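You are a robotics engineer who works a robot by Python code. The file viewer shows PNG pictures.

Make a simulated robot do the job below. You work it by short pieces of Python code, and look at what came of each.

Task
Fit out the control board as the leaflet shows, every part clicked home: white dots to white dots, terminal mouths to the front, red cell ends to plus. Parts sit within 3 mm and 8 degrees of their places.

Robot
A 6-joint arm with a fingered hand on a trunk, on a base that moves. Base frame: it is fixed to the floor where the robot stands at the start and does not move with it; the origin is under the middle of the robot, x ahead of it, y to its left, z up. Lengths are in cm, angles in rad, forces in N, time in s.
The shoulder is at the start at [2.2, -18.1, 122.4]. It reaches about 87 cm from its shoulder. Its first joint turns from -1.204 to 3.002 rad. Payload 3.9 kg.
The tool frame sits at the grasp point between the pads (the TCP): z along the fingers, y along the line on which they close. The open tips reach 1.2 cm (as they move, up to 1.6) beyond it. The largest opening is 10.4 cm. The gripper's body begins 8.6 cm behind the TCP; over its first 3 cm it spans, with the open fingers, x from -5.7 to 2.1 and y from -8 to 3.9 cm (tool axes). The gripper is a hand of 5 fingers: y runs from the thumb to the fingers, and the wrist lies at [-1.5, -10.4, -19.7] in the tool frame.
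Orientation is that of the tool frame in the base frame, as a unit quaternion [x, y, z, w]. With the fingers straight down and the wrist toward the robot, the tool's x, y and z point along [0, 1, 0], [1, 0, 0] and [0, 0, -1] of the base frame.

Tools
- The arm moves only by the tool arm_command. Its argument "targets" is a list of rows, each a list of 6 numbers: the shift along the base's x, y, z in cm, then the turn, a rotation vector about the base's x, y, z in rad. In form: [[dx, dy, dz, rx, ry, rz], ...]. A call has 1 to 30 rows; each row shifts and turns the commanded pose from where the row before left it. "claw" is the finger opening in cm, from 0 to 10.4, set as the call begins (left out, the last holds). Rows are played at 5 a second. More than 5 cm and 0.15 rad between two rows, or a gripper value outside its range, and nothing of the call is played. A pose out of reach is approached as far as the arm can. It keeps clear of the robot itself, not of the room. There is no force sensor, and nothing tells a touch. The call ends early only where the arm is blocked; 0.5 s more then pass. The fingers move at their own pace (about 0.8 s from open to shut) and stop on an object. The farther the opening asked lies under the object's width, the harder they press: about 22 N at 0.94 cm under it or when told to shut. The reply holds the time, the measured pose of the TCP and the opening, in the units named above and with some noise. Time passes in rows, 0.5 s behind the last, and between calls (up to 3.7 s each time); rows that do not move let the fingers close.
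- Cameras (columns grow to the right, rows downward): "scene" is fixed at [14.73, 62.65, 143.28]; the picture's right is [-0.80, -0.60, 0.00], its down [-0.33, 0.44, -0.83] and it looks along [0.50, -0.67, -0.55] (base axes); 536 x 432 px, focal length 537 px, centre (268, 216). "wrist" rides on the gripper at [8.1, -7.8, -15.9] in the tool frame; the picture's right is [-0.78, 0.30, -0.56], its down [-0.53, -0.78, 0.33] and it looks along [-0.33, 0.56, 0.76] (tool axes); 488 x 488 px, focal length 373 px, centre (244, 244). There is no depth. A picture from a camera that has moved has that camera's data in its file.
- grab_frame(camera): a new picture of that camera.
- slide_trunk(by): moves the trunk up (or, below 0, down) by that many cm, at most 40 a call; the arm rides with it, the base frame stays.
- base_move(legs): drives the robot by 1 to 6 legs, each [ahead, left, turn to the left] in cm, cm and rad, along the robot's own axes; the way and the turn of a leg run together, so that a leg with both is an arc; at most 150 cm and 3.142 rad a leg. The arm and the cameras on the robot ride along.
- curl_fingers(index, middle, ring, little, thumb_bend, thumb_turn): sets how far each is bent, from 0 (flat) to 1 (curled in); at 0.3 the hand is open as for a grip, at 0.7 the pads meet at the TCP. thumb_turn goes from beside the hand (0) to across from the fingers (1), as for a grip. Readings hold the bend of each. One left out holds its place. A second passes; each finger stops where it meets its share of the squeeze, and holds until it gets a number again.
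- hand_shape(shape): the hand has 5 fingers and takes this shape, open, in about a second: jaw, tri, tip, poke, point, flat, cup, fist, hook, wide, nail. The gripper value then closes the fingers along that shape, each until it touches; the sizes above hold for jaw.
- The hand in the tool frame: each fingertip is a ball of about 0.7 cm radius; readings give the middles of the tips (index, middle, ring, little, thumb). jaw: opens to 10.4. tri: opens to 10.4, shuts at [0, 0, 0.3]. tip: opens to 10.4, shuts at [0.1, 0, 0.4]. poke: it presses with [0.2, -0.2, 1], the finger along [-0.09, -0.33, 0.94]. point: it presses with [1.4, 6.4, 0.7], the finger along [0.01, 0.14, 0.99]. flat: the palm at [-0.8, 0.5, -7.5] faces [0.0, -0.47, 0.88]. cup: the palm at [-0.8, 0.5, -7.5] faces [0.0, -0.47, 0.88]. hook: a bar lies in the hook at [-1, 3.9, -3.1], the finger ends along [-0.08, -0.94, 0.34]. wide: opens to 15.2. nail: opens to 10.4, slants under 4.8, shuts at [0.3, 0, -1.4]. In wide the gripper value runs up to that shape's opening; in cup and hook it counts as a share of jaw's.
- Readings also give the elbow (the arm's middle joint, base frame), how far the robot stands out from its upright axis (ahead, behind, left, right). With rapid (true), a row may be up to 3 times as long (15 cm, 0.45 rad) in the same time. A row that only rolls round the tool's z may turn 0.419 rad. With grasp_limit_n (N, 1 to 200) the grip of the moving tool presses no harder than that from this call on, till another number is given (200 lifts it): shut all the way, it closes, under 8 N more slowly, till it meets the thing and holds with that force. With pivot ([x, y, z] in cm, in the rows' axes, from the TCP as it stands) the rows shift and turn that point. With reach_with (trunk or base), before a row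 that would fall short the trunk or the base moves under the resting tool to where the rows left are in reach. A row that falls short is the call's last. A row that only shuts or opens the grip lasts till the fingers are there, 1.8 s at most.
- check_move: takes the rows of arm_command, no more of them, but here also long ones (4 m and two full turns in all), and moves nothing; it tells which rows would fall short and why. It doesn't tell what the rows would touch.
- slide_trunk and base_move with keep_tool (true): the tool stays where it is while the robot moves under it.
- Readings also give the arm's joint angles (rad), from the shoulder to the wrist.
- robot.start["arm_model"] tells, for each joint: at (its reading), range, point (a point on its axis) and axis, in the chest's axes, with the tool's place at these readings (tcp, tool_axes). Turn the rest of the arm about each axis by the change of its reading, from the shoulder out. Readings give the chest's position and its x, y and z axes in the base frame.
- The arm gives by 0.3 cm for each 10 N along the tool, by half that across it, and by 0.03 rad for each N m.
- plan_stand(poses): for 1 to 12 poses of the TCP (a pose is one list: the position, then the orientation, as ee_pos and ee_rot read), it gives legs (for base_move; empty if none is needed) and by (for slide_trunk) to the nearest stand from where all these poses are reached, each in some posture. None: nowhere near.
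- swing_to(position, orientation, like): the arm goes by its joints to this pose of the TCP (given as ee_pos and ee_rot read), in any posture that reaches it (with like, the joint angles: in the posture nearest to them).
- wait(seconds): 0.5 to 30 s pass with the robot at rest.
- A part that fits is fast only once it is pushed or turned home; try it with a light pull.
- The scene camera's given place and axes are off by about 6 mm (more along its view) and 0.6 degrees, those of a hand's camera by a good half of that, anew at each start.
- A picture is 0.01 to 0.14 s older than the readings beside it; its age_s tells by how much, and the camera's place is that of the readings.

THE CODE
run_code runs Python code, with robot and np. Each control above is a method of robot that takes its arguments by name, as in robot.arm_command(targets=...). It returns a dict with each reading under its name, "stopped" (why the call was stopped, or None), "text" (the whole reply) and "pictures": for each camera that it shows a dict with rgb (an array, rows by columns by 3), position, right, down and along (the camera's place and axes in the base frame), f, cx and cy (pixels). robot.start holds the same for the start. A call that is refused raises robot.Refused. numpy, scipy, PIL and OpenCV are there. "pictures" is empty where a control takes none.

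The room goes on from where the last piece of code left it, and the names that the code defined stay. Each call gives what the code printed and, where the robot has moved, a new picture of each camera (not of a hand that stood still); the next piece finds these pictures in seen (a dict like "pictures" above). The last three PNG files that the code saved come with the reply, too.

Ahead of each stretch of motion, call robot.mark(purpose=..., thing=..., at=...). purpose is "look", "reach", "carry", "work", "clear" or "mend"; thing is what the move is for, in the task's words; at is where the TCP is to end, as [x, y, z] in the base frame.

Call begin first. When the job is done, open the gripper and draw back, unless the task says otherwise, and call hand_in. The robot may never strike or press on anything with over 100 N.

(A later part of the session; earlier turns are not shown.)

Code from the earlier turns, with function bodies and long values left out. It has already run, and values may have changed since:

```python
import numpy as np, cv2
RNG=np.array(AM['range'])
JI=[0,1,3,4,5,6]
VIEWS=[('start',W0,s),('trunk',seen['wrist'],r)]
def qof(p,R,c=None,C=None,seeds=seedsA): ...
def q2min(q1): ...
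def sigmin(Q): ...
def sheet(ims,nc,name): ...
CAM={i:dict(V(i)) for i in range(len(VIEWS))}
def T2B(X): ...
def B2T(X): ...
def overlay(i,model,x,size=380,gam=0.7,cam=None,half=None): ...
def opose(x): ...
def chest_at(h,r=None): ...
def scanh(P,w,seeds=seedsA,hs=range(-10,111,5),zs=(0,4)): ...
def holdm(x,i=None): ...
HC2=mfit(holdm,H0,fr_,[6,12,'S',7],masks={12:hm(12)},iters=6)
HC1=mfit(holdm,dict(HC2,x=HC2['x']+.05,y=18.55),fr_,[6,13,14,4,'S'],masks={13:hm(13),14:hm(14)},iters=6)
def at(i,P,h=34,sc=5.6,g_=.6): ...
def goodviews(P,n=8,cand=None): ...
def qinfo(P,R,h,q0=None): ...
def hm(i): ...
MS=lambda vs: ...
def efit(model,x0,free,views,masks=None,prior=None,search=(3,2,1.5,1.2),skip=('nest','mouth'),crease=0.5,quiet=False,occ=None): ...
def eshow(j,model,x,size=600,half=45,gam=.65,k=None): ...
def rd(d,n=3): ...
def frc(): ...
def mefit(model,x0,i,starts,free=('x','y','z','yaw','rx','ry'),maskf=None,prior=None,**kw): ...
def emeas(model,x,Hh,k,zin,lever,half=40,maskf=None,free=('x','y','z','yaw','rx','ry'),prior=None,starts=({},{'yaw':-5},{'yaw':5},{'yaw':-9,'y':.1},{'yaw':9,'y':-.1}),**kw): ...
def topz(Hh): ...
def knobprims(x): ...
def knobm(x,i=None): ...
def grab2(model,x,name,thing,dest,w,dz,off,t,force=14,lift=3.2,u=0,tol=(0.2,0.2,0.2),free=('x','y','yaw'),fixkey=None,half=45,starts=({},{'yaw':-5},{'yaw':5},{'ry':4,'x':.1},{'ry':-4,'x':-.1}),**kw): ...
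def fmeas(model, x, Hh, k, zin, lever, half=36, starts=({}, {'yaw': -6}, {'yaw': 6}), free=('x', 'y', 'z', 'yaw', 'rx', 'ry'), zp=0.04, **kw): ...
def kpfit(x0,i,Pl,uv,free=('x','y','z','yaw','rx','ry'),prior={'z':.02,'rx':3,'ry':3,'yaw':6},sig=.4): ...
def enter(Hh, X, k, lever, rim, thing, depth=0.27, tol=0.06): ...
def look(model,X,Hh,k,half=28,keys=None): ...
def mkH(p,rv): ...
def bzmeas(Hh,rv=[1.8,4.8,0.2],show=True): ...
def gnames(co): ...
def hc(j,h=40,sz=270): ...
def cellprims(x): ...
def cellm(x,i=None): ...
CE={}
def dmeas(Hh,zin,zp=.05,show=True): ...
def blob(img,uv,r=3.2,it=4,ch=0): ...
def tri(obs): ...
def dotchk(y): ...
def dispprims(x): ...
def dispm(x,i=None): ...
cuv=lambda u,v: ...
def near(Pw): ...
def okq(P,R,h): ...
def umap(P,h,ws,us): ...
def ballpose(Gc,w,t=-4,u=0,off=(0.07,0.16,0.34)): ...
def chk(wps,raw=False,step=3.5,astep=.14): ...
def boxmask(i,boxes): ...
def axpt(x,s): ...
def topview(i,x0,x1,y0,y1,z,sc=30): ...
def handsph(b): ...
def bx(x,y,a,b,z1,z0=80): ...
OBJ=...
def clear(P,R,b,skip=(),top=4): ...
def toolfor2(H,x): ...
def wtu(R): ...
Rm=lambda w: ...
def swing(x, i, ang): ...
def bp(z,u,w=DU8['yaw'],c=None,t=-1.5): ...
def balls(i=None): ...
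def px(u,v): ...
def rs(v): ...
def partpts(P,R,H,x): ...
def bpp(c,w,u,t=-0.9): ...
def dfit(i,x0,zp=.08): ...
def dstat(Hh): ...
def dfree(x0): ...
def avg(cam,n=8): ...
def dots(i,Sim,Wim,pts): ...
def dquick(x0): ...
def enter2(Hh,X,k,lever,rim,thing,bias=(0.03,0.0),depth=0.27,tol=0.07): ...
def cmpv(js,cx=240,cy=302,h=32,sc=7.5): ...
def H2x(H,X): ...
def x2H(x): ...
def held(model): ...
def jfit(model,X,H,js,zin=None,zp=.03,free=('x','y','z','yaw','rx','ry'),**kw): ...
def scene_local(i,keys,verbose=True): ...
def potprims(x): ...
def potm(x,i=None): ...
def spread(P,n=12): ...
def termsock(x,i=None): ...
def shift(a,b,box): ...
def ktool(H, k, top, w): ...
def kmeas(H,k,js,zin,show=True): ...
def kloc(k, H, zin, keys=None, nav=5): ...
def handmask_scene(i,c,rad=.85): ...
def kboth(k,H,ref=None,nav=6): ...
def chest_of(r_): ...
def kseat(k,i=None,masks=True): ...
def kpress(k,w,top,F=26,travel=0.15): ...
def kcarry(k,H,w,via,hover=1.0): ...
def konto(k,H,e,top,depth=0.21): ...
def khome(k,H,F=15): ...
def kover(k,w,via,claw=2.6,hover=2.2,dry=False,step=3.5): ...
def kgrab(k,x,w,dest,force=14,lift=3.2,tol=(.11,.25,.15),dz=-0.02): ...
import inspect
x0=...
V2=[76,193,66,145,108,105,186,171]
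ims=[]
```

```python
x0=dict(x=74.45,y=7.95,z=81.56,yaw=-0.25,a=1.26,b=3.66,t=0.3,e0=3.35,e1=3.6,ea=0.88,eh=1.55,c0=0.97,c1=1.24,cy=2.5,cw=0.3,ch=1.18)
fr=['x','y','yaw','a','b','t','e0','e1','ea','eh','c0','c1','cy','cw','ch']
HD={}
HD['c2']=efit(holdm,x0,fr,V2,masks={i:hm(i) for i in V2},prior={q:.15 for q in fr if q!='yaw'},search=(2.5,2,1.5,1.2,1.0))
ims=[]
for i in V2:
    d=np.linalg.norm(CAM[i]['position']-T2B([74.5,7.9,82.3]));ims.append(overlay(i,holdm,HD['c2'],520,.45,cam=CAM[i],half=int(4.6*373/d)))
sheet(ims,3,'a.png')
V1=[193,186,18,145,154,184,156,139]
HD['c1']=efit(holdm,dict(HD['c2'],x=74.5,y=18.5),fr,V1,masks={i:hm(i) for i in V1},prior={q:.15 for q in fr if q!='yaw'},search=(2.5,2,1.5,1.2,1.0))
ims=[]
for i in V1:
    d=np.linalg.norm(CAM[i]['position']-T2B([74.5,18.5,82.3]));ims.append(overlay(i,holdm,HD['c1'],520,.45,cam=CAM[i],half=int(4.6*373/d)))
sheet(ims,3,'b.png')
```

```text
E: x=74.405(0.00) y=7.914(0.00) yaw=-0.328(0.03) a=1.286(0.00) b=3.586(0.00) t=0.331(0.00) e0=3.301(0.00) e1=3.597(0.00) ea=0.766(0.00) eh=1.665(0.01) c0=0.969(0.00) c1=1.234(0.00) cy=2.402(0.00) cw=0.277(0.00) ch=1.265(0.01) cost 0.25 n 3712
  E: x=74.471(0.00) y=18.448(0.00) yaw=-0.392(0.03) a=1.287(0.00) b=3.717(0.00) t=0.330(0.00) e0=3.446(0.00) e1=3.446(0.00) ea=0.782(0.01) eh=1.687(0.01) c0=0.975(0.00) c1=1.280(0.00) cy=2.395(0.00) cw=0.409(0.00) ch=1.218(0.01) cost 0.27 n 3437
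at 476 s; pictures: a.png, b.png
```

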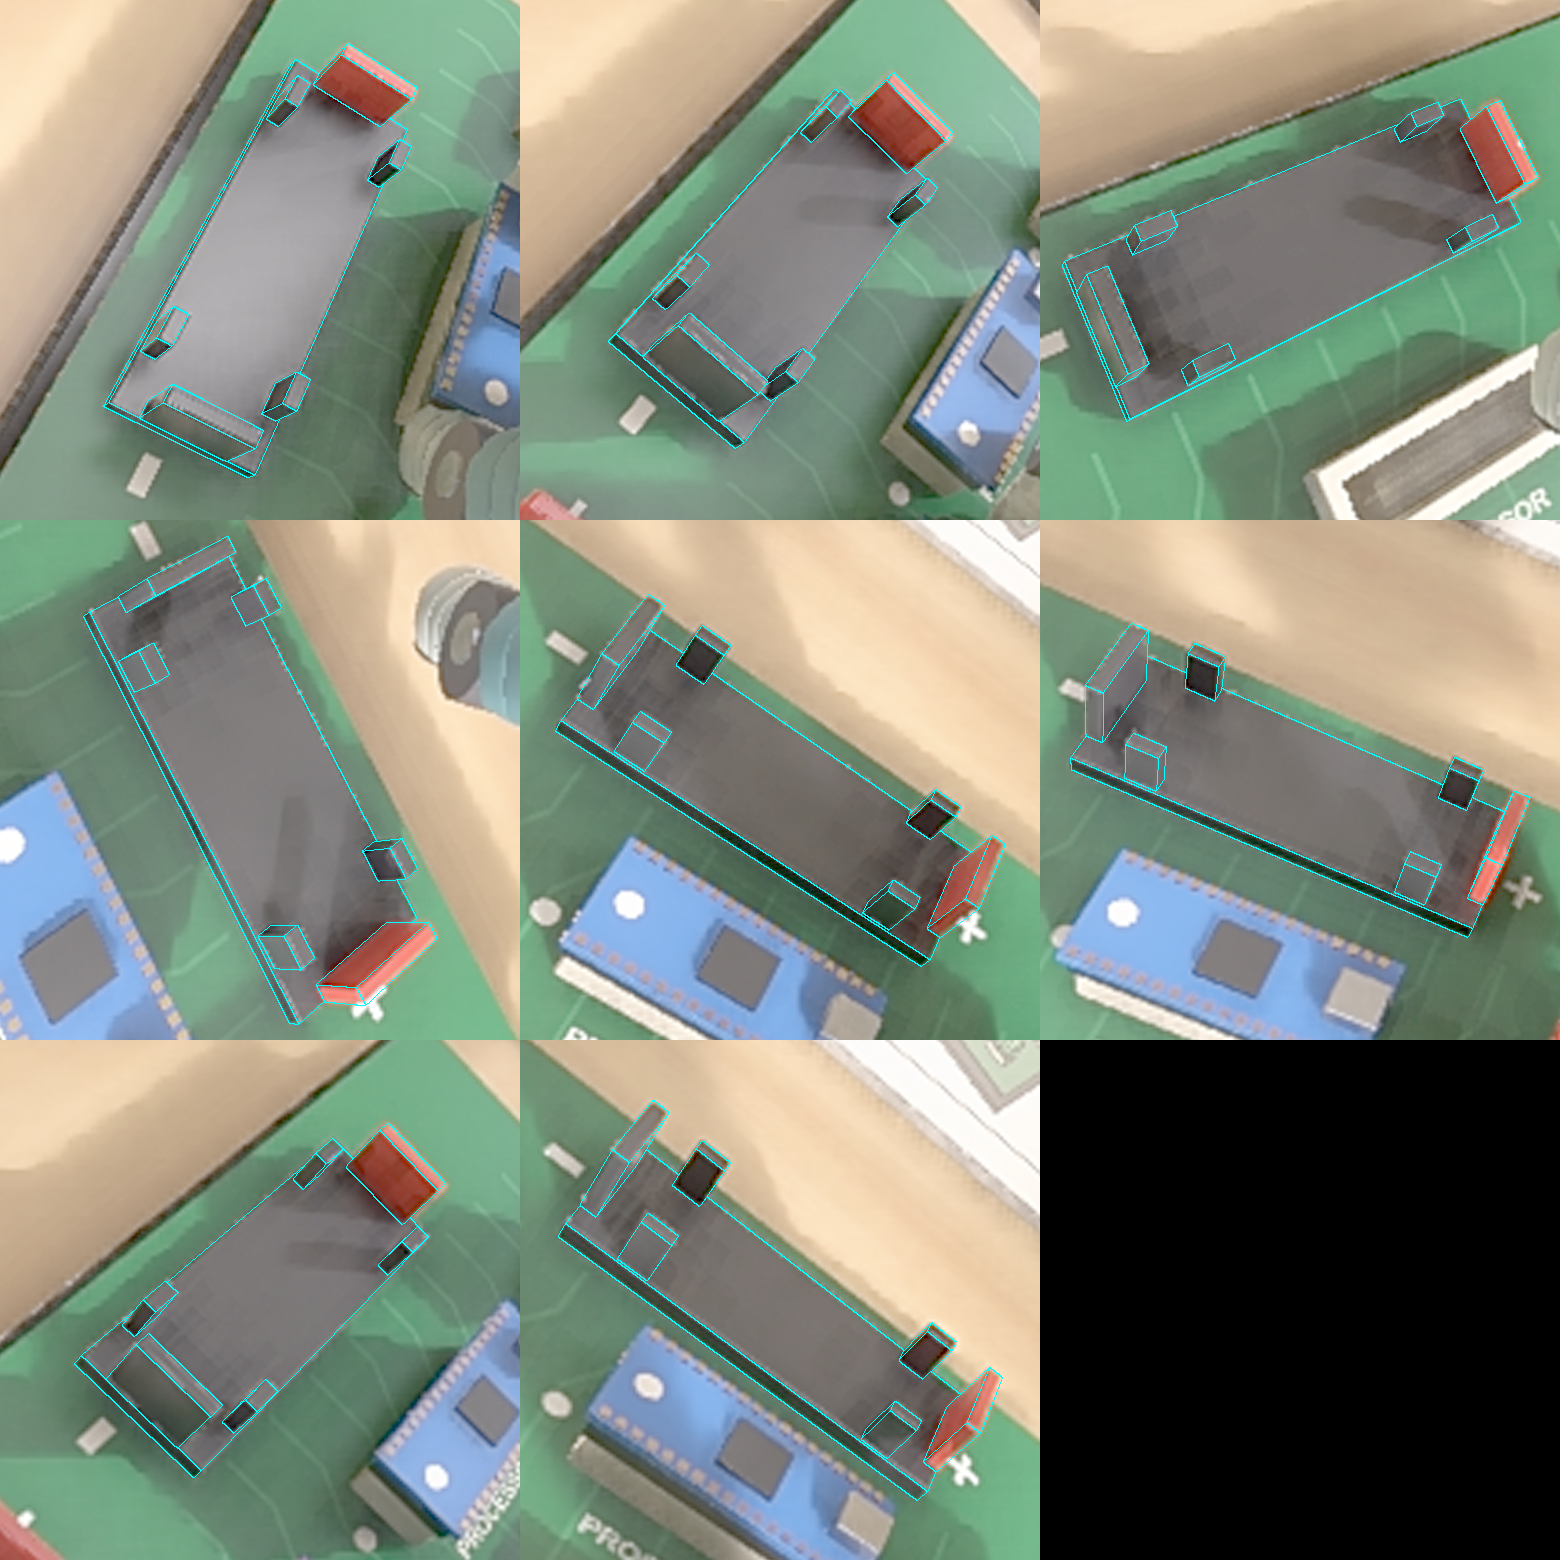

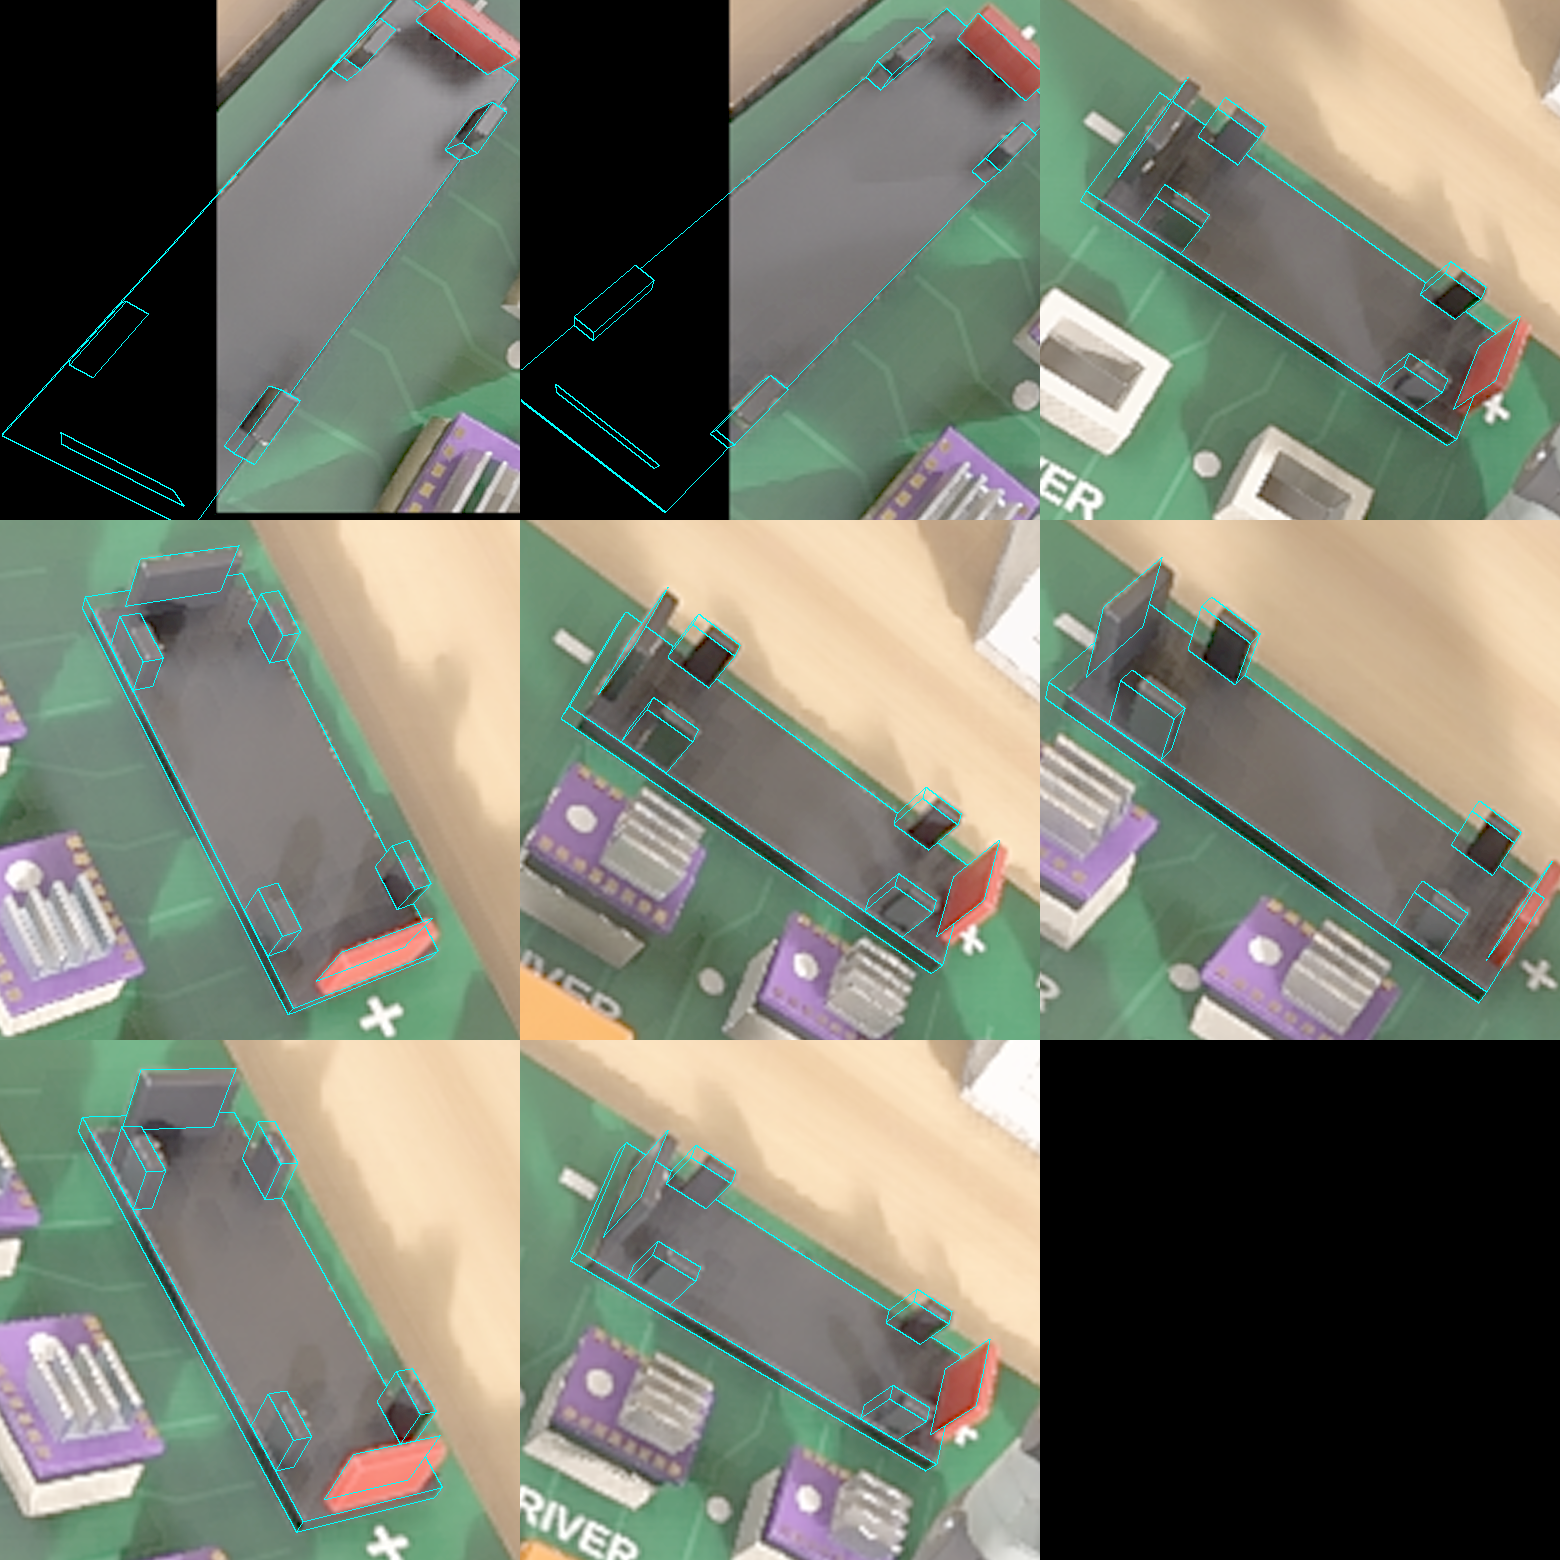

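```python
HD['c1']=efit(holdm,dict(HD['c2'],x=74.46,y=18.31),['x','y','yaw'],V1,masks={i:hm(i) for i in V1},search=(2,1.5,1.2,1.0))
t_=efit(holdm,HD['c1'],fr,V1,masks={i:hm(i) for i in V1},prior={q:.1 for q in fr if q!='yaw'},search=(1.2,1.0))
ims=[]
for i in V1[2:]:
    d=np.linalg.norm(CAM[i]['position']-T2B([74.5,18.5,82.3]));ims.append(overlay(i,holdm,HD['c1'],520,.45,cam=CAM[i],half=int(4.6*373/d)))
sheet(ims,3,'b.png')
for k in CE:
    P_c=(CE[k]['x'],CE[k]['y'],CE[k]['z']);gv=goodviews(P_c,n=200)
    info=[(i,round(float(np.linalg.norm(CAM[i]['position']-T2B(P_c))),1),np.round(B2T(CAM[i]['position'])-P_c,0).tolist()) for i in gv]
    pick=[]
    for i,d,v in info:
        if all(np.linalg.norm(np.array(v)-np.array(w))>4.5 for _,_,w in pick):pick.append((i,d,v))
    print(k,pick[:12],[i for i in gv if i>235])
```

```text
E: x=74.469(0.00) y=18.311(0.00) yaw=-0.368(0.03) cost 0.28 n 3442
  E: x=74.468(0.00) y=18.314(0.00) yaw=-0.316(0.03) a=1.285(0.00) b=3.583(0.00) t=0.337(0.00) e0=3.307(0.00) e1=3.605(0.00) ea=0.753(0.00) eh=1.642(0.01) c0=0.962(0.00) c1=1.240(0.00) cy=2.398(0.00) cw=0.279(0.00) ch=1.262(0.01) cost 0.27 n 3417
cA [(198, 16.9, [-16.0, 3.0, 4.0]), (174, 18.7, [-10.0, 2.0, 16.0]), (68, 19.4, [-4.0, 9.0, 17.0]), (258, 23.1, [-12.0, 12.0, 16.0]), (112, 23.9, [-13.0, 1.0, 20.0]), (50, 24.5, [-18.0, -4.0, 16.0]), (138, 27.2, [-15.0, 11.0, 20.0]), (136, 27.8, [-22.0, -1.0, 16.0]), (148, 28.1, [-18.0, -9.0, 20.0]), (161, 29.4, [-21.0, 6.0, 20.0]), (7, 29.8, [-13.0, 4.0, 26.0]), (157, 31.5, [-23.0, -9.0, 20.0])] [258, 257, 256, 259]
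cB [(90, 16.5, [-0.0, 4.0, 16.0]), (234, 16.8, [-5.0, 2.0, 16.0]), (201, 19.4, [3.0, 7.0, 18.0]), (225, 21.3, [-13.0, -1.0, 17.0]), (200, 21.9, [-10.0, 6.0, 18.0]), (195, 22.7, [-15.0, 5.0, 16.0]), (267, 23.0, [-12.0, 11.0, 16.0]), (68, 24.4, [-8.0, 16.0, 17.0]), (11, 27.0, [-17.0, -2.0, 21.0]), (110, 27.2, [-18.0, 8.0, 19.0]), (50, 27.6, [-22.0, 3.0, 16.0]), (147, 27.8, [-22.0, -2.0, 16.0])] [267, 266, 268, 258, 257, 256, 259]
at 476 s; pictures: b.png
```

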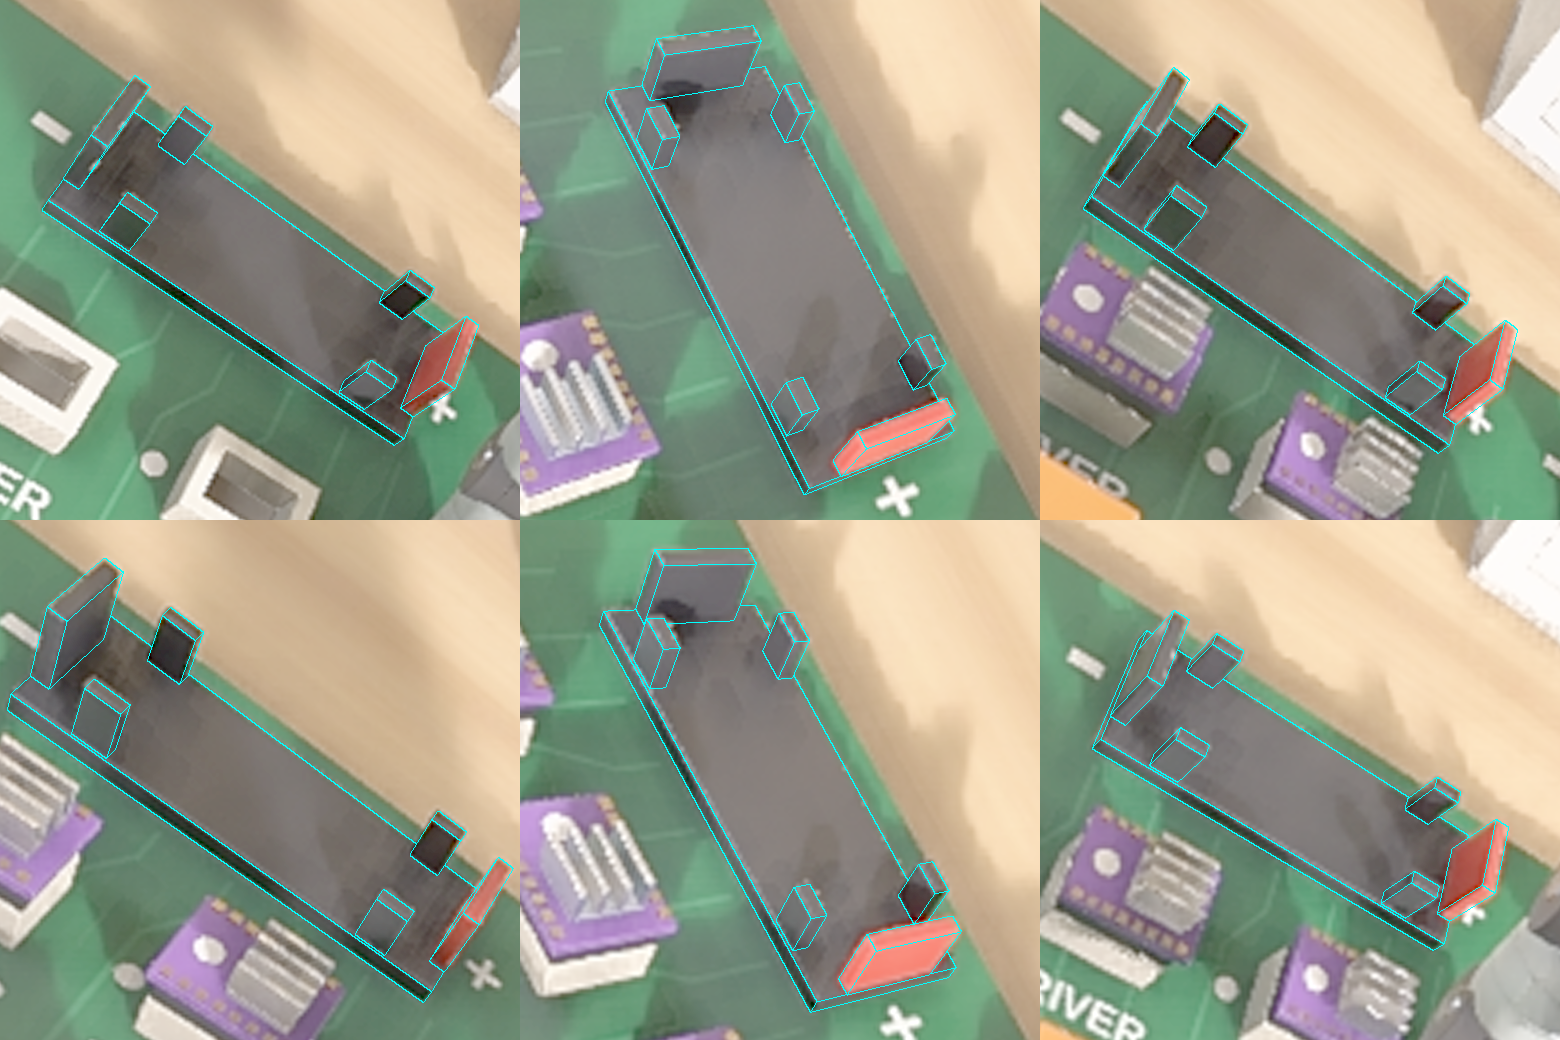

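```python
VA=[174,68,258,112,138,259,198];VB=[90,234,201,225,200,267,268]
for k,V_ in(('cA',VA),('cB',VB)):
    y=efit(cellm,dict(CE[k],r=.89,L=3.24),['x','y','z','yaw','r','L','red'],V_,masks={i:hm(i) for i in V_},search=(2,1.5,1.2,1.0))
    for i in V_:
        t_=efit(cellm,y,['x','y','yaw'],[i],masks={i:hm(i)},search=(1.5,1.2),quiet=True);print('   ',i,np.round([t_['x'],t_['y'],t_['yaw']],2))
    CE[k+'n']=y
    ims=[]
    for i in V_:
        d=np.linalg.norm(CAM[i]['position']-T2B([y['x'],y['y'],y['z']]));ims.append(overlay(i,cellm,y,520,.6,cam=CAM[i],half=int(4.6*373/d)))
    sheet(ims[:6],3,'a.png' if k=='cA' else 'b.png')
CEn={k:CE.pop(k+'n') for k in('cA','cB')}
```

```text
E: x=74.997(0.00) y=-10.500(0.00) z=81.355(0.00) yaw=-0.190(0.04) r=0.870(0.00) L=3.215(0.00) red=1.000(0.01) cost 0.16 n 1325
    174 [ 75.   -10.5   -0.17]
    68 [ 74.99 -10.49  -0.22]
    258 [ 75.   -10.5   -0.09]
    112 [ 75.   -10.49  -0.36]
    138 [ 75.   -10.49  -0.2 ]
    259 [ 75.   -10.5   -0.05]
    198 [ 74.98 -10.52  -0.43]
  E: x=79.438(0.00) y=-17.387(0.00) z=81.419(0.00) yaw=179.667(0.04) r=0.863(0.00) L=3.184(0.00) red=0.981(0.01) cost 0.25 n 1195
    90 [ 79.39 -17.4  179.61]
    234 [ 79.44 -17.42 179.68]
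    201 [ 79.44 -17.38 179.61]
    225 [ 79.41 -17.41 179.92]
    200 [ 79.42 -17.39 179.78]
    267 [ 79.45 -17.37 179.73]
    268 [ 79.45 -17.38 179.67]
at 476 s; pictures: a.png, b.png
```

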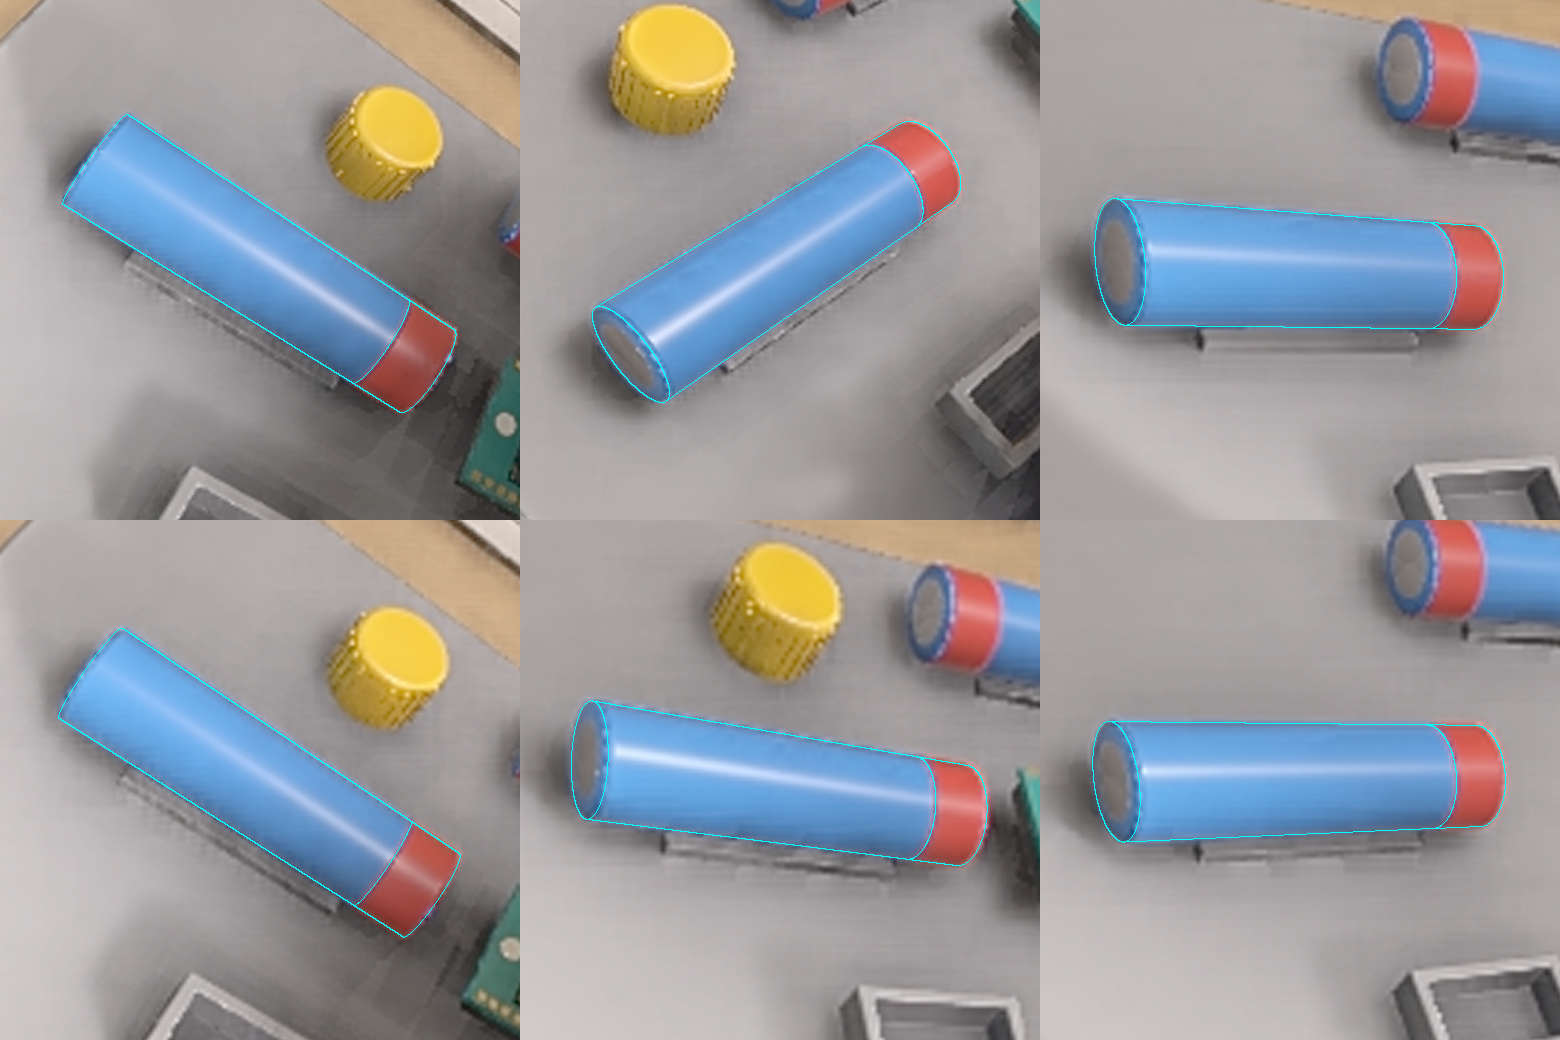

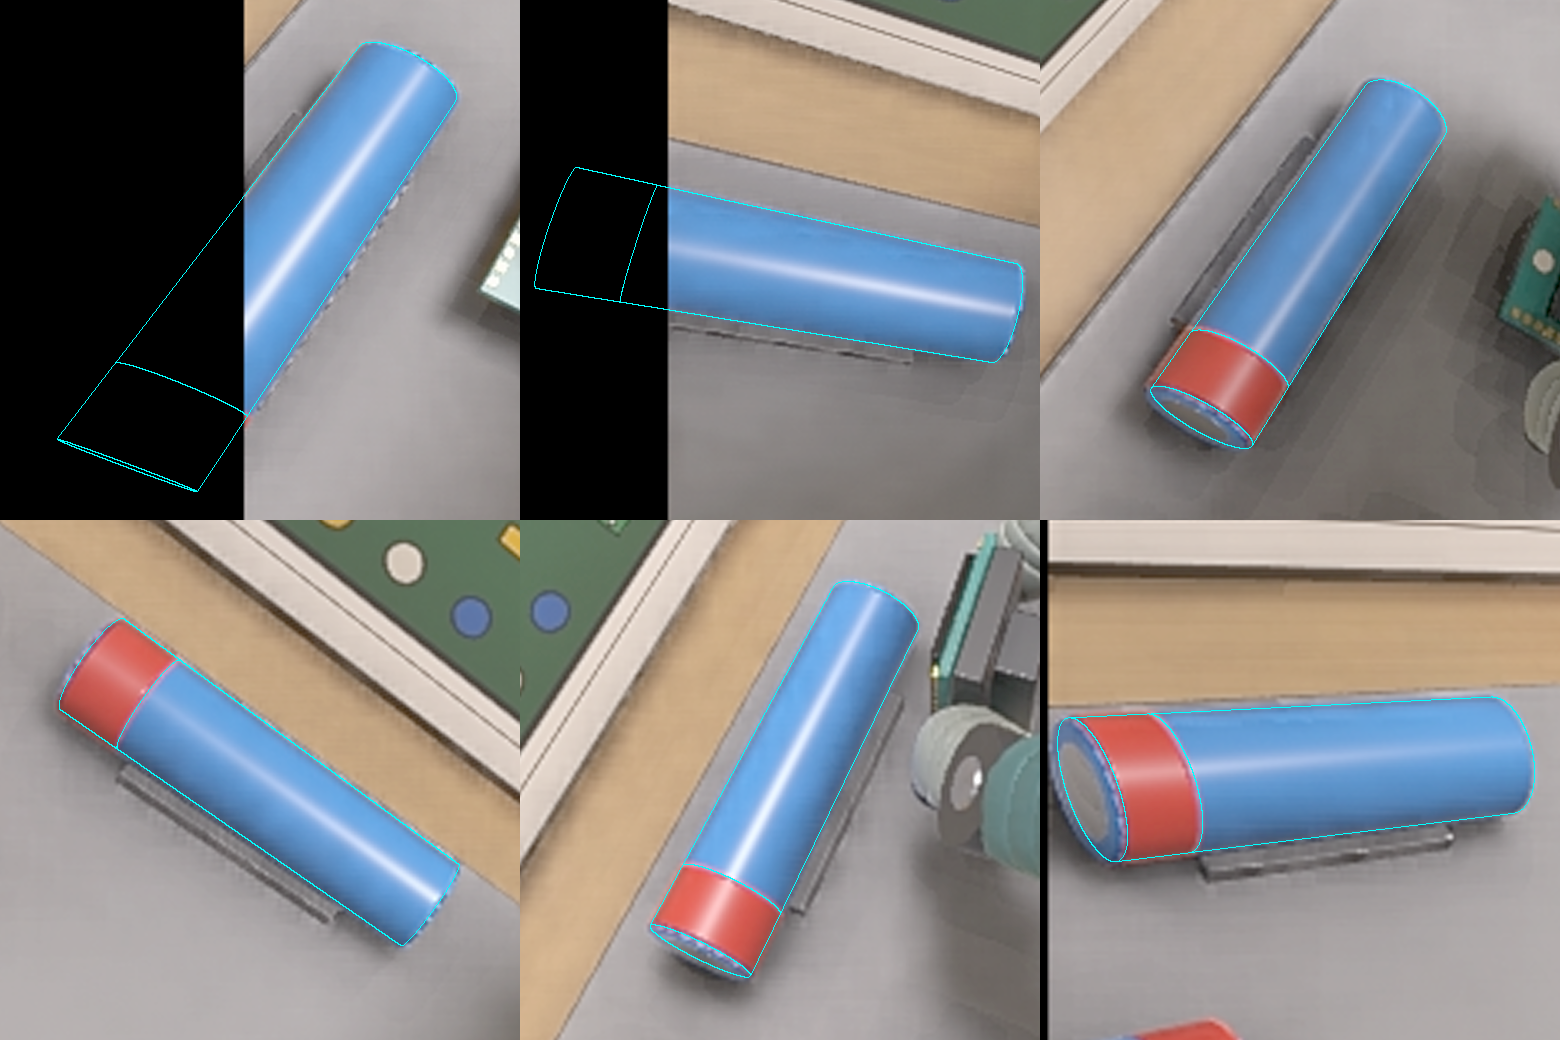

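```python
print(sorted(set(round(np.degrees(v[2]['robot x, y, heading'][2])) for v in VIEWS if isinstance(v,tuple) and 'robot x, y, heading' in v[2])))
```

```text
[0, 4, 5, 21, 24, 25, 27, 30, 31, 38, 41, 45, 47, 54, 58, 64, 66]
at 476 s; pictures: none, as the robot has not moved
```

```python
for k in CE:CE[k]=dict(CEn[k],r=0.875,L=3.215,red=1.0,z=81.355)
COFF=(-0.0,0.17,0.34)
def cpose(x,y,z,w,t=-2,u=0,dz=0.1):return ballpose([x,y,z+dz],w,t=t,u=u,off=COFF)
for nm,x_,w in(('cA',CE['cA'],-0.2),('cB',CE['cB'],-0.3)):
    P_c,R_c=cpose(x_['x'],x_['y'],81.355,w);print(nm,P_c,scanh(P_c,R_c));print('  ',qinfo(P_c,R_c,46.6),clear(P_c,R_c,2.2,skip=(nm,)))
for nm,w in(('c1',-0.33),('c2',-0.33),('c2',179.67),('c1',179.67)):
    P_c,R_c=cpose(HD[nm]['x'],HD[nm]['y'],82.79,w);print(nm,w,P_c,scanh(P_c,R_c));print('  ',qinfo(P_c,R_c,46.6),clear(P_c,R_c,1.4,skip=(nm,),top=5),clear(P_c,R_c,1.9,skip=(nm,),top=3))
print({k:(v[0],np.round(v[1],2).tolist(),np.round(v[2],2).tolist()) for k,v in OBJ.items()})
print(RNG[JI])
```

```text
cA [ 74.815 -10.499  81.789] 0(s25,m2) 5(s30,m10) 10(s34,m18) 15(s38,m27) 20(s40,m35) 25(s40,m40) 30(s40,m45) 35(s38,m49) 40(s35,m59) 45(s27,m70) 50(s16,m49)
   ([-0.37, 0.77, 1.53, 0.14, -0.72, 1.08], 'lim 0.78 (j0)', 'body 0.74', 'sig 0.31') [(0.51, 'n2', 'thumbT'), (1.1, 'mat', 'thumb'), (3.38, 'cB', 'ring'), (4.46, 'n1', 'thumb')]
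cB [ 79.257 -17.386  81.789] 5(s5,m22) 10(s17,m30) 15(s23,m39) 20(s27,m48) 25(s29,m58) 30(s30,m64) 35(s29,m67) 40(s26,m72) 45(s21,m76) 50(s12,m47) 55(s1,m3)
   ([-0.32, 0.88, 1.31, 0.37, -0.55, 0.92], 'lim 0.83 (j0)', 'body 0.85', 'sig 0.22') [(1.1, 'mat', 'thumb'), (2.05, 'leaflet', 'indexT'), (3.25, 'cA', 'thumbT'), (4.44, 'n6', 'thumb')]
c1 -0.33 [74.287 18.312 83.224] 35(s33,m2) 40(s36,m11) 45(s38,m18) 50(s40,m23) 55(s42,m29) 60(s42,m33) 65(s38,m42) 70(s32,m53) 75(s24,m65) 80(s13,m42)
   ([0.23, 0.07, 1.32, -0.41, -1.05, 0.83], 'lim 0.47 (j1)', 'body 0.20', 'sig 0.40') [(0.39, 'board', 'thumbT'), (0.43, 'drv', 'thumb'), (2.57, 'mat', 'thumb'), (4.03, 'r2', 'thumb'), (4.14, 'f1', 'thumb')] [(0.0, 'drv', 'thumb'), (0.37, 'board', 'thumbT'), (2.55, 'mat', 'thumb')]
c2 -0.33 [74.223  7.915 83.224] 25(s35,m5) 30(s38,m13) 35(s40,m18) 40(s41,m24) 45(s42,m29) 50(s41,m35) 55(s37,m46) 60(s30,m57) 65(s21,m58) 70(s5,m24)
   ([0.02, 0.3, 1.53, -0.19, -1.05, 0.84], 'lim 0.70 (j1)', 'body 0.31', 'sig 0.43') [(0.39, 'board', 'thumbT'), (0.54, 'proc', 'thumb'), (2.57, 'mat', 'thumb'), (3.58, 'drv', 'thumb'), (3.8, 'disp', 'thumb')] [(0.11, 'proc', 'thumbT'), (0.37, 'board', 'thumbT'), (2.55, 'mat', 'thumb')]
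c2 179.67 [74.587  7.913 83.224] 70(s7,m4) 75(s10,m16) 80(s11,m27) 85(s11,m39) 90(s9,m28) 95(s9,m6)
   None [(0.39, 'board', 'thumbT'), (0.84, 'proc', 'indexT'), (2.57, 'mat', 'thumb'), (2.78, 'drv', 'ring'), (4.2, 'disp', 'index')] [(0.37, 'board', 'thumbT'), (0.41, 'proc', 'indexT'), (2.55, 'mat', 'thumb')]
c1 179.67 [74.651 18.31  83.224] 80(s5,m12) 85(s8,m22) 90(s10,m32) 95(s10,m43) 100(s10,m29) 105(s10,m9)
   None [(0.39, 'board', 'thumbT'), (0.75, 'drv', 'indexT'), (2.57, 'mat', 'thumb'), (4.52, 'r2', 'index'), (4.58, 'leaflet', 'wrist')] [(0.33, 'drv', 'indexT'), (0.37, 'board', 'thumbT'), (2.55, 'mat', 'thumb')]
{'cA': ('cap', [75.0, -8.1, 81.35], [75.0, -12.9, 81.35]), 'cB': ('cap', [79.4, -15.0, 81.35], [79.4, -19.8, 81.35]), 'tA': ('box', [75.03, -26.39, 80.6], [0.65, 1.1, 0.6]), 'tB': ('box', [66.08, -7.1, 80.6], [0.65, 1.1, 0.6]), 'kr': ('box', [62.39, 24.58, 81.9], [0.9, 0.9, 1.9]), 'ky': ('box', [62.37, 20.78, 81.9], [0.9, 0.9, 1.9]), 'kw': ('box', [62.35, 16.98, 81.9], [0.9, 0.9, 1.9]), 'kb': ('box', [62.33, 13.18, 81.9], [0.9, 0.9, 1.9]), 'n2': ('box', [70.59, -12.5, 80.6], [0.9, 1.5, 0.6]), 'n6': ('box', [70.55, -17.95, 80.6], [0.8, 0.9, 0.6]), 'n7': ('box', [70.5, -22.7, 80.6], [0.55, 1.1, 0.6]), 'n3': ('box', [70.49, -27.5, 80.6], [0.8, 1.0, 0.6]), 'n1': ('box', [66.08, -12.96, 80.6], [0.8, 2.1, 0.6]), 'n4': ('box', [66.02, -23.09, 80.6], [0.8, 1.0, 0.6]), 'n8': ('box', [66.0, -27.6, 80.6], [0.5, 1.0, 0.6]), 'nr': ('box', [61.5, -21.5, 80.6], [0.8, 7.5, 0.6]), 'buz': ('box', [66.26, 1.75, 81.78], [0.85, 0.85, 1.77]), 'radio': ('box', [70.26, 1.74, 81.7], [0.8, 1.3, 1.7]), 'board': ('box', [68.7, 14.0, 80.78], [9.7, 15.2, 0.78]), 't1': ('box', [62.28, 7.18, 81.86], [0.66, 1.06, 1.86]), 't2': ('box', [62.26, 2.57, 81.86], [0.66, 1.06, 1.86]), 'disp': ('box',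 [66.28, 7.45, 81.61], [1.26, 1.98, 1.61]), 'f2': ('box', [66.32, 13.15, 81.85], [0.5, 1.03, 1.85]), 'f1': ('box', [66.33, 16.94, 81.85], [0.5, 1.03, 1.85]), 'r2': ('box', [66.36, 20.75, 81.98], [0.85, 1.0, 1.98]), 'r1': ('box', [66.38, 24.56, 81.98], [0.85, 1.0, 1.98]), 'drv': ('box', [70.35, 18.8, 81.86], [0.85, 6.8, 1.86]), 'proc': ('box', [70.28, 7.44, 81.68], [0.95, 2.3, 1.67])}
[[-1.152  2.967]
 [-0.401  2.566]
 [ 0.035  2.513]
 [-2.862  2.862]
 [-2.007  2.007]
 [-3.002  3.002]]
at 476 s; pictures: none, as the robot has not moved
```

```python
def q_at(P,R,h,dz=0):
    c,C=chest_at(np.radians(h));c=c+[0,0,dz];q=qof(T2B(P),R,c,C)
    if q is None:return None
    lim=np.minimum(q-RNG[:,0],RNG[:,1]-q)[JI]
    return np.round(q[JI],2).tolist(),'lim %.2f (j%d)'%(lim.min(),JI[lim.argmin()]),'body %.2f'%(q[1]-q2min(q[0])),'sig %.2f'%sigmin(q[None])[0]
for t in(-2,-8,-14):
  for h in(60,66,72,80):
    for dz in(0,-5):
        P_c,R_c=cpose(HD['c2']['x'],HD['c2']['y'],82.79,179.67,t=t);print(t,h,dz,q_at(P_c,R_c,h,dz))
for t in(-8,-2,4,10):
    P_c,R_c=cpose(HD['c1']['x'],HD['c1']['y'],82.79,-.33,t=t);print('c1',t,clear(P_c,R_c,1.4,top=2),clear(P_c,R_c,1.75,top=2))
    P_c,R_c=cpose(HD['c2']['x'],HD['c2']['y'],82.79,179.67,t=t);print('c2',t,clear(P_c,R_c,1.4,top=2),clear(P_c,R_c,1.75,top=2),B2T(T2B(P_c)+R_c@[-1.5,-10.4,-19.7]))
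```

```text
-2 60 0 None
-2 60 -5 None
-2 66 0 ([0.68, 0.69, 0.35, 0.79, -1.86, -2.79], 'lim 0.15 (j5)', 'body 0.86', 'sig 0.00')
-2 66 -5 None
-2 72 0 ([0.3, 0.85, 0.73, 1.18, -1.89, -2.59], 'lim 0.12 (j5)', 'body 1.01', 'sig 0.09')
-2 72 -5 ([0.11, 1.0, 1.04, 1.46, -1.91, -2.39], 'lim 0.10 (j5)', 'body 1.06', 'sig 0.15')
-2 80 0 ([-0.07, 1.03, 0.88, 1.58, -1.73, -2.53], 'lim 0.27 (j5)', 'body 1.01', 'sig 0.12')
-2 80 -5 ([-0.33, 1.24, 1.11, 1.9, -1.63, -2.43], 'lim 0.38 (j5)', 'body 1.21', 'sig 0.13')
-8 60 0 None
-8 60 -5 None
-8 66 0 None
-8 66 -5 None
-8 72 0 None
-8 72 -5 None
-8 80 0 None
-8 80 -5 ([-0.06, 1.11, 0.88, 1.71, -1.88, -2.5], 'lim 0.13 (j5)', 'body 1.10', 'sig 0.11')
-14 60 0 None
-14 60 -5 None
-14 66 0 None
-14 66 -5 None
-14 72 0 None
-14 72 -5 None
-14 80 0 None
-14 80 -5 None
c1 -8 [(0.17, 'drv', 'thumb'), (0.23, 'board', 'thumbT')] [(-0.13, 'drv', 'thumb'), (0.18, 'board', 'thumbT')]
c2 -8 [(0.23, 'board', 'thumbT'), (1.03, 'proc', 'indexT')] [(0.18, 'board', 'thumbT'), (0.72, 'proc', 'indexT')] [ 87.669   9.338 101.264]
c1 -2 [(0.39, 'board', 'thumbT'), (0.43, 'drv', 'thumb')] [(0.13, 'drv', 'thumb'), (0.37, 'board', 'thumbT')]
c2 -2 [(0.39, 'board', 'thumbT'), (0.84, 'proc', 'indexT')] [(0.37, 'board', 'thumbT'), (0.54, 'proc', 'indexT')] [ 85.676   9.349 102.549]
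c1 4 [(0.32, 'board', 'indexT'), (0.67, 'drv', 'thumb')] [(0.3, 'board', 'indexT'), (0.37, 'drv', 'thumb')]
c2 4 [(0.32, 'board', 'indexT'), (0.62, 'proc', 'indexT')] [(0.3, 'board', 'indexT'), (0.33, 'proc', 'indexT')] [ 83.56    9.361 103.619]
c1 10 [(0.21, 'board', 'indexT'), (0.88, 'drv', 'thumbT')] [(0.15, 'board', 'indexT'), (0.55, 'drv', 'thumbT')]
c2 10 [(0.21, 'board', 'indexT'), (0.4, 'proc', 'indexT')] [(0.08, 'proc', 'indexT'), (0.15, 'board', 'indexT')] [ 81.343   9.374 104.461]
at 476 s; pictures: none, as the robot has not moved
```

```python
for t in(0,3,6):
  for h in(62,66,70,74,78):
    for dz in(0,-5):
        P_c,R_c=cpose(HD['c2']['x'],HD['c2']['y'],82.79,179.67,t=t);print(t,h,dz,q_at(P_c,R_c,h,dz),q_at(P_c+[0,0,3],R_c,h,dz))
```

```text
0 62 0 ([0.71, 0.62, 0.4, 0.72, -1.86, -2.77], 'lim 0.15 (j5)', 'body 0.79', 'sig 0.02') None
0 62 -5 None None
0 66 0 ([0.47, 0.73, 0.68, 0.96, -1.91, -2.63], 'lim 0.10 (j5)', 'body 0.89', 'sig 0.09') ([0.36, 0.8, 0.91, 1.12, -1.98, -2.49], 'lim 0.03 (j5)', 'body 0.96', 'sig 0.14')
0 66 -5 ([0.31, 0.84, 1.02, 1.21, -2.01, -2.42], 'lim 0.00 (j5)', 'body 1.00', 'sig 0.15') None
0 70 0 ([0.3, 0.82, 0.81, 1.16, -1.88, -2.55], 'lim 0.13 (j5)', 'body 0.98', 'sig 0.11') ([0.19, 0.91, 1.0, 1.31, -1.91, -2.43], 'lim 0.10 (j5)', 'body 1.01', 'sig 0.15')
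0 70 -5 ([0.14, 0.96, 1.09, 1.4, -1.91, -2.37], 'lim 0.09 (j5)', 'body 1.04', 'sig 0.16') ([0.07, 1.05, 1.2, 1.53, -1.91, -2.29], 'lim 0.10 (j5)', 'body 1.10', 'sig 0.16')
0 74 0 ([0.12, 0.92, 0.9, 1.35, -1.81, -2.5], 'lim 0.19 (j5)', 'body 0.99', 'sig 0.13') ([0.01, 1.02, 1.06, 1.51, -1.8, -2.4], 'lim 0.20 (j5)', 'body 1.02', 'sig 0.15')
0 74 -5 ([-0.06, 1.09, 1.14, 1.61, -1.78, -2.35], 'lim 0.22 (j5)', 'body 1.08', 'sig 0.15') ([-0.16, 1.21, 1.23, 1.76, -1.74, -2.3], 'lim 0.27 (j5)', 'body 1.19', 'sig 0.14')
0 78 0 ([-0.06, 1.02, 0.95, 1.54, -1.72, -2.48], 'lim 0.29 (j5)', 'body 1.00', 'sig 0.13') ([-0.2, 1.13, 1.09, 1.71, -1.67, -2.41], 'lim 0.33 (j5)', 'body 1.11', 'sig 0.14')
0 78 -5 ([-0.29, 1.22, 1.16, 1.83, -1.63, -2.38], 'lim 0.38 (j5)', 'body 1.19', 'sig 0.14') ([-0.46, 1.39, 1.24, 2.05, -1.53, -2.39], 'lim 0.48 (j5)', 'body 1.35', 'sig 0.10')
3 62 0 ([0.5, 0.66, 0.75, 0.87, -1.91, -2.61], 'lim 0.10 (j5)', 'body 0.82', 'sig 0.11') ([0.42, 0.72, 0.95, 0.99, -1.99, -2.49], 'lim 0.02 (j5)', 'body 0.88', 'sig 0.15')
3 62 -5 None None
3 66 0 ([0.35, 0.76, 0.87, 1.05, -1.89, -2.53], 'lim 0.12 (j5)', 'body 0.92', 'sig 0.13') ([0.27, 0.83, 1.04, 1.17, -1.93, -2.42], 'lim 0.07 (j5)', 'body 0.97', 'sig 0.16')
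3 66 -5 ([0.23, 0.87, 1.13, 1.25, -1.95, -2.36], 'lim 0.05 (j5)', 'body 1.00', 'sig 0.18') ([0.19, 0.95, 1.23, 1.37, -1.97, -2.28], 'lim 0.04 (j5)', 'body 1.05', 'sig 0.18')
3 70 0 ([0.19, 0.86, 0.96, 1.23, -1.83, -2.47], 'lim 0.18 (j5)', 'body 0.96', 'sig 0.15') ([0.1, 0.94, 1.11, 1.36, -1.84, -2.37], 'lim 0.17 (j5)', 'body 1.00', 'sig 0.17')
3 70 -5 ([0.06, 1.0, 1.19, 1.45, -1.84, -2.32], 'lim 0.17 (j5)', 'body 1.03', 'sig 0.17') ([-0.01, 1.1, 1.28, 1.58, -1.82, -2.25], 'lim 0.19 (j5)', 'body 1.09', 'sig 0.17')
3 74 0 ([0.02, 0.96, 1.03, 1.41, -1.74, -2.43], 'lim 0.27 (j5)', 'body 0.96', 'sig 0.15') ([-0.09, 1.06, 1.16, 1.56, -1.71, -2.35], 'lim 0.29 (j5)', 'body 1.05', 'sig 0.16')
3 74 -5 ([-0.16, 1.14, 1.23, 1.66, -1.68, -2.31], 'lim 0.32 (j5)', 'body 1.12', 'sig 0.16') ([-0.27, 1.28, 1.31, 1.82, -1.62, -2.28], 'lim 0.39 (j5)', 'body 1.25', 'sig 0.13')
3 78 0 ([-0.17, 1.06, 1.07, 1.6, -1.62, -2.42], 'lim 0.39 (j5)', 'body 1.04', 'sig 0.15') ([-0.31, 1.19, 1.19, 1.77, -1.56, -2.37], 'lim 0.45 (j5)', 'body 1.16', 'sig 0.14')
3 78 -5 ([-0.41, 1.29, 1.25, 1.9, -1.5, -2.36], 'lim 0.51 (j5)', 'body 1.26', 'sig 0.13') ([-0.65, 1.52, 1.3, 2.2, -1.35, -2.42], 'lim 0.50 (j0)', 'body 1.48', 'sig 0.06')
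6 62 0 ([0.4, 0.68, 0.91, 0.93, -1.89, -2.53], 'lim 0.12 (j5)', 'body 0.84', 'sig 0.15') ([0.34, 0.74, 1.07, 1.03, -1.95, -2.43], 'lim 0.05 (j5)', 'body 0.90', 'sig 0.18')
6 62 -5 ([0.32, 0.78, 1.15, 1.1, -1.99, -2.37], 'lim 0.02 (j5)', 'body 0.94', 'sig 0.19') None
6 66 0 ([0.26, 0.78, 1.01, 1.1, -1.85, -2.46], 'lim 0.16 (j5)', 'body 0.92', 'sig 0.17') ([0.19, 0.85, 1.15, 1.21, -1.88, -2.36], 'lim 0.13 (j5)', 'body 0.96', 'sig 0.19')
6 66 -5 ([0.16, 0.9, 1.22, 1.28, -1.89, -2.31], 'lim 0.11 (j5)', 'body 0.99', 'sig 0.19') ([0.12, 0.98, 1.32, 1.39, -1.9, -2.23], 'lim 0.11 (j5)', 'body 1.05', 'sig 0.19')
6 70 0 ([0.1, 0.89, 1.08, 1.27, -1.77, -2.41], 'lim 0.24 (j5)', 'body 0.95', 'sig 0.17') ([0.02, 0.98, 1.21, 1.4, -1.77, -2.32], 'lim 0.24 (j5)', 'body 0.98', 'sig 0.18')
6 70 -5 ([-0.03, 1.04, 1.28, 1.48, -1.76, -2.27], 'lim 0.25 (j5)', 'body 1.03', 'sig 0.18') ([-0.1, 1.15, 1.36, 1.61, -1.72, -2.22], 'lim 0.28 (j5)', 'body 1.14', 'sig 0.16')
6 74 0 ([-0.08, 1.0, 1.13, 1.45, -1.66, -2.38], 'lim 0.35 (j5)', 'body 0.98', 'sig 0.17') ([-0.18, 1.11, 1.25, 1.6, -1.62, -2.31], 'lim 0.39 (j5)', 'body 1.09', 'sig 0.16')
6 74 -5 ([-0.25, 1.2, 1.31, 1.7, -1.58, -2.28], 'lim 0.43 (j5)', 'body 1.17', 'sig 0.15') ([-0.39, 1.36, 1.39, 1.89, -1.48, -2.27], 'lim 0.53 (j5)', 'body 1.33', 'sig 0.11')
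6 78 0 ([-0.27, 1.11, 1.17, 1.65, -1.52, -2.37], 'lim 0.49 (j5)', 'body 1.08', 'sig 0.16') ([-0.42, 1.25, 1.27, 1.83, -1.44, -2.34], 'lim 0.57 (j5)', 'body 1.22', 'sig 0.14')
6 78 -5 ([-0.54, 1.38, 1.32, 1.98, -1.35, -2.35], 'lim 0.61 (j0)', 'body 1.34', 'sig 0.10') None
at 476 s; pictures: none, as the robot has not moved
```

```python
def railm(x,i=None):
    P_=[('box',(x['r0'],-x['hl'],-0.905),(x['r1'],x['hl'],-0.905+x['h']),'railF'),('box',(-x['r1'],-x['hl'],-0.905),(-x['r0'],x['hl'],-0.905+x['h']),'railN')]
    return (*opose(x),P_+cellprims(x))
ims=[]
for k,V_ in(('cA',[198,174,258,138]),('cB',[201,225,200,267])):
    x_=dict(CE[k],r0=.75,r1=1.0,h=.3,hl=2.0)
    x_=efit(railm,x_,['r0','r1','h','hl'],V_,masks={i:hm(i) for i in V_},skip=('body','red'),search=(2,1.5,1.2,1),prior=dict(r0=.1,r1=.2,h=.2,hl=.2))
    for i in V_:
        d=np.linalg.norm(CAM[i]['position']-T2B([x_['x'],x_['y'],x_['z']]));ims.append(overlay(i,railm,x_,400,.6,cam=CAM[i],half=int(4.*373/d)))
sheet(ims,4,'a.png')
```

```text
E: r0=0.606(0.01) r1=0.945(0.00) h=0.253(0.01) hl=1.939(0.01) cost 0.18 n 449
  E: r0=0.603(0.01) r1=0.915(0.00) h=0.220(0.01) hl=1.996(0.02) cost 0.28 n 404
at 476 s; pictures: a.png
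```

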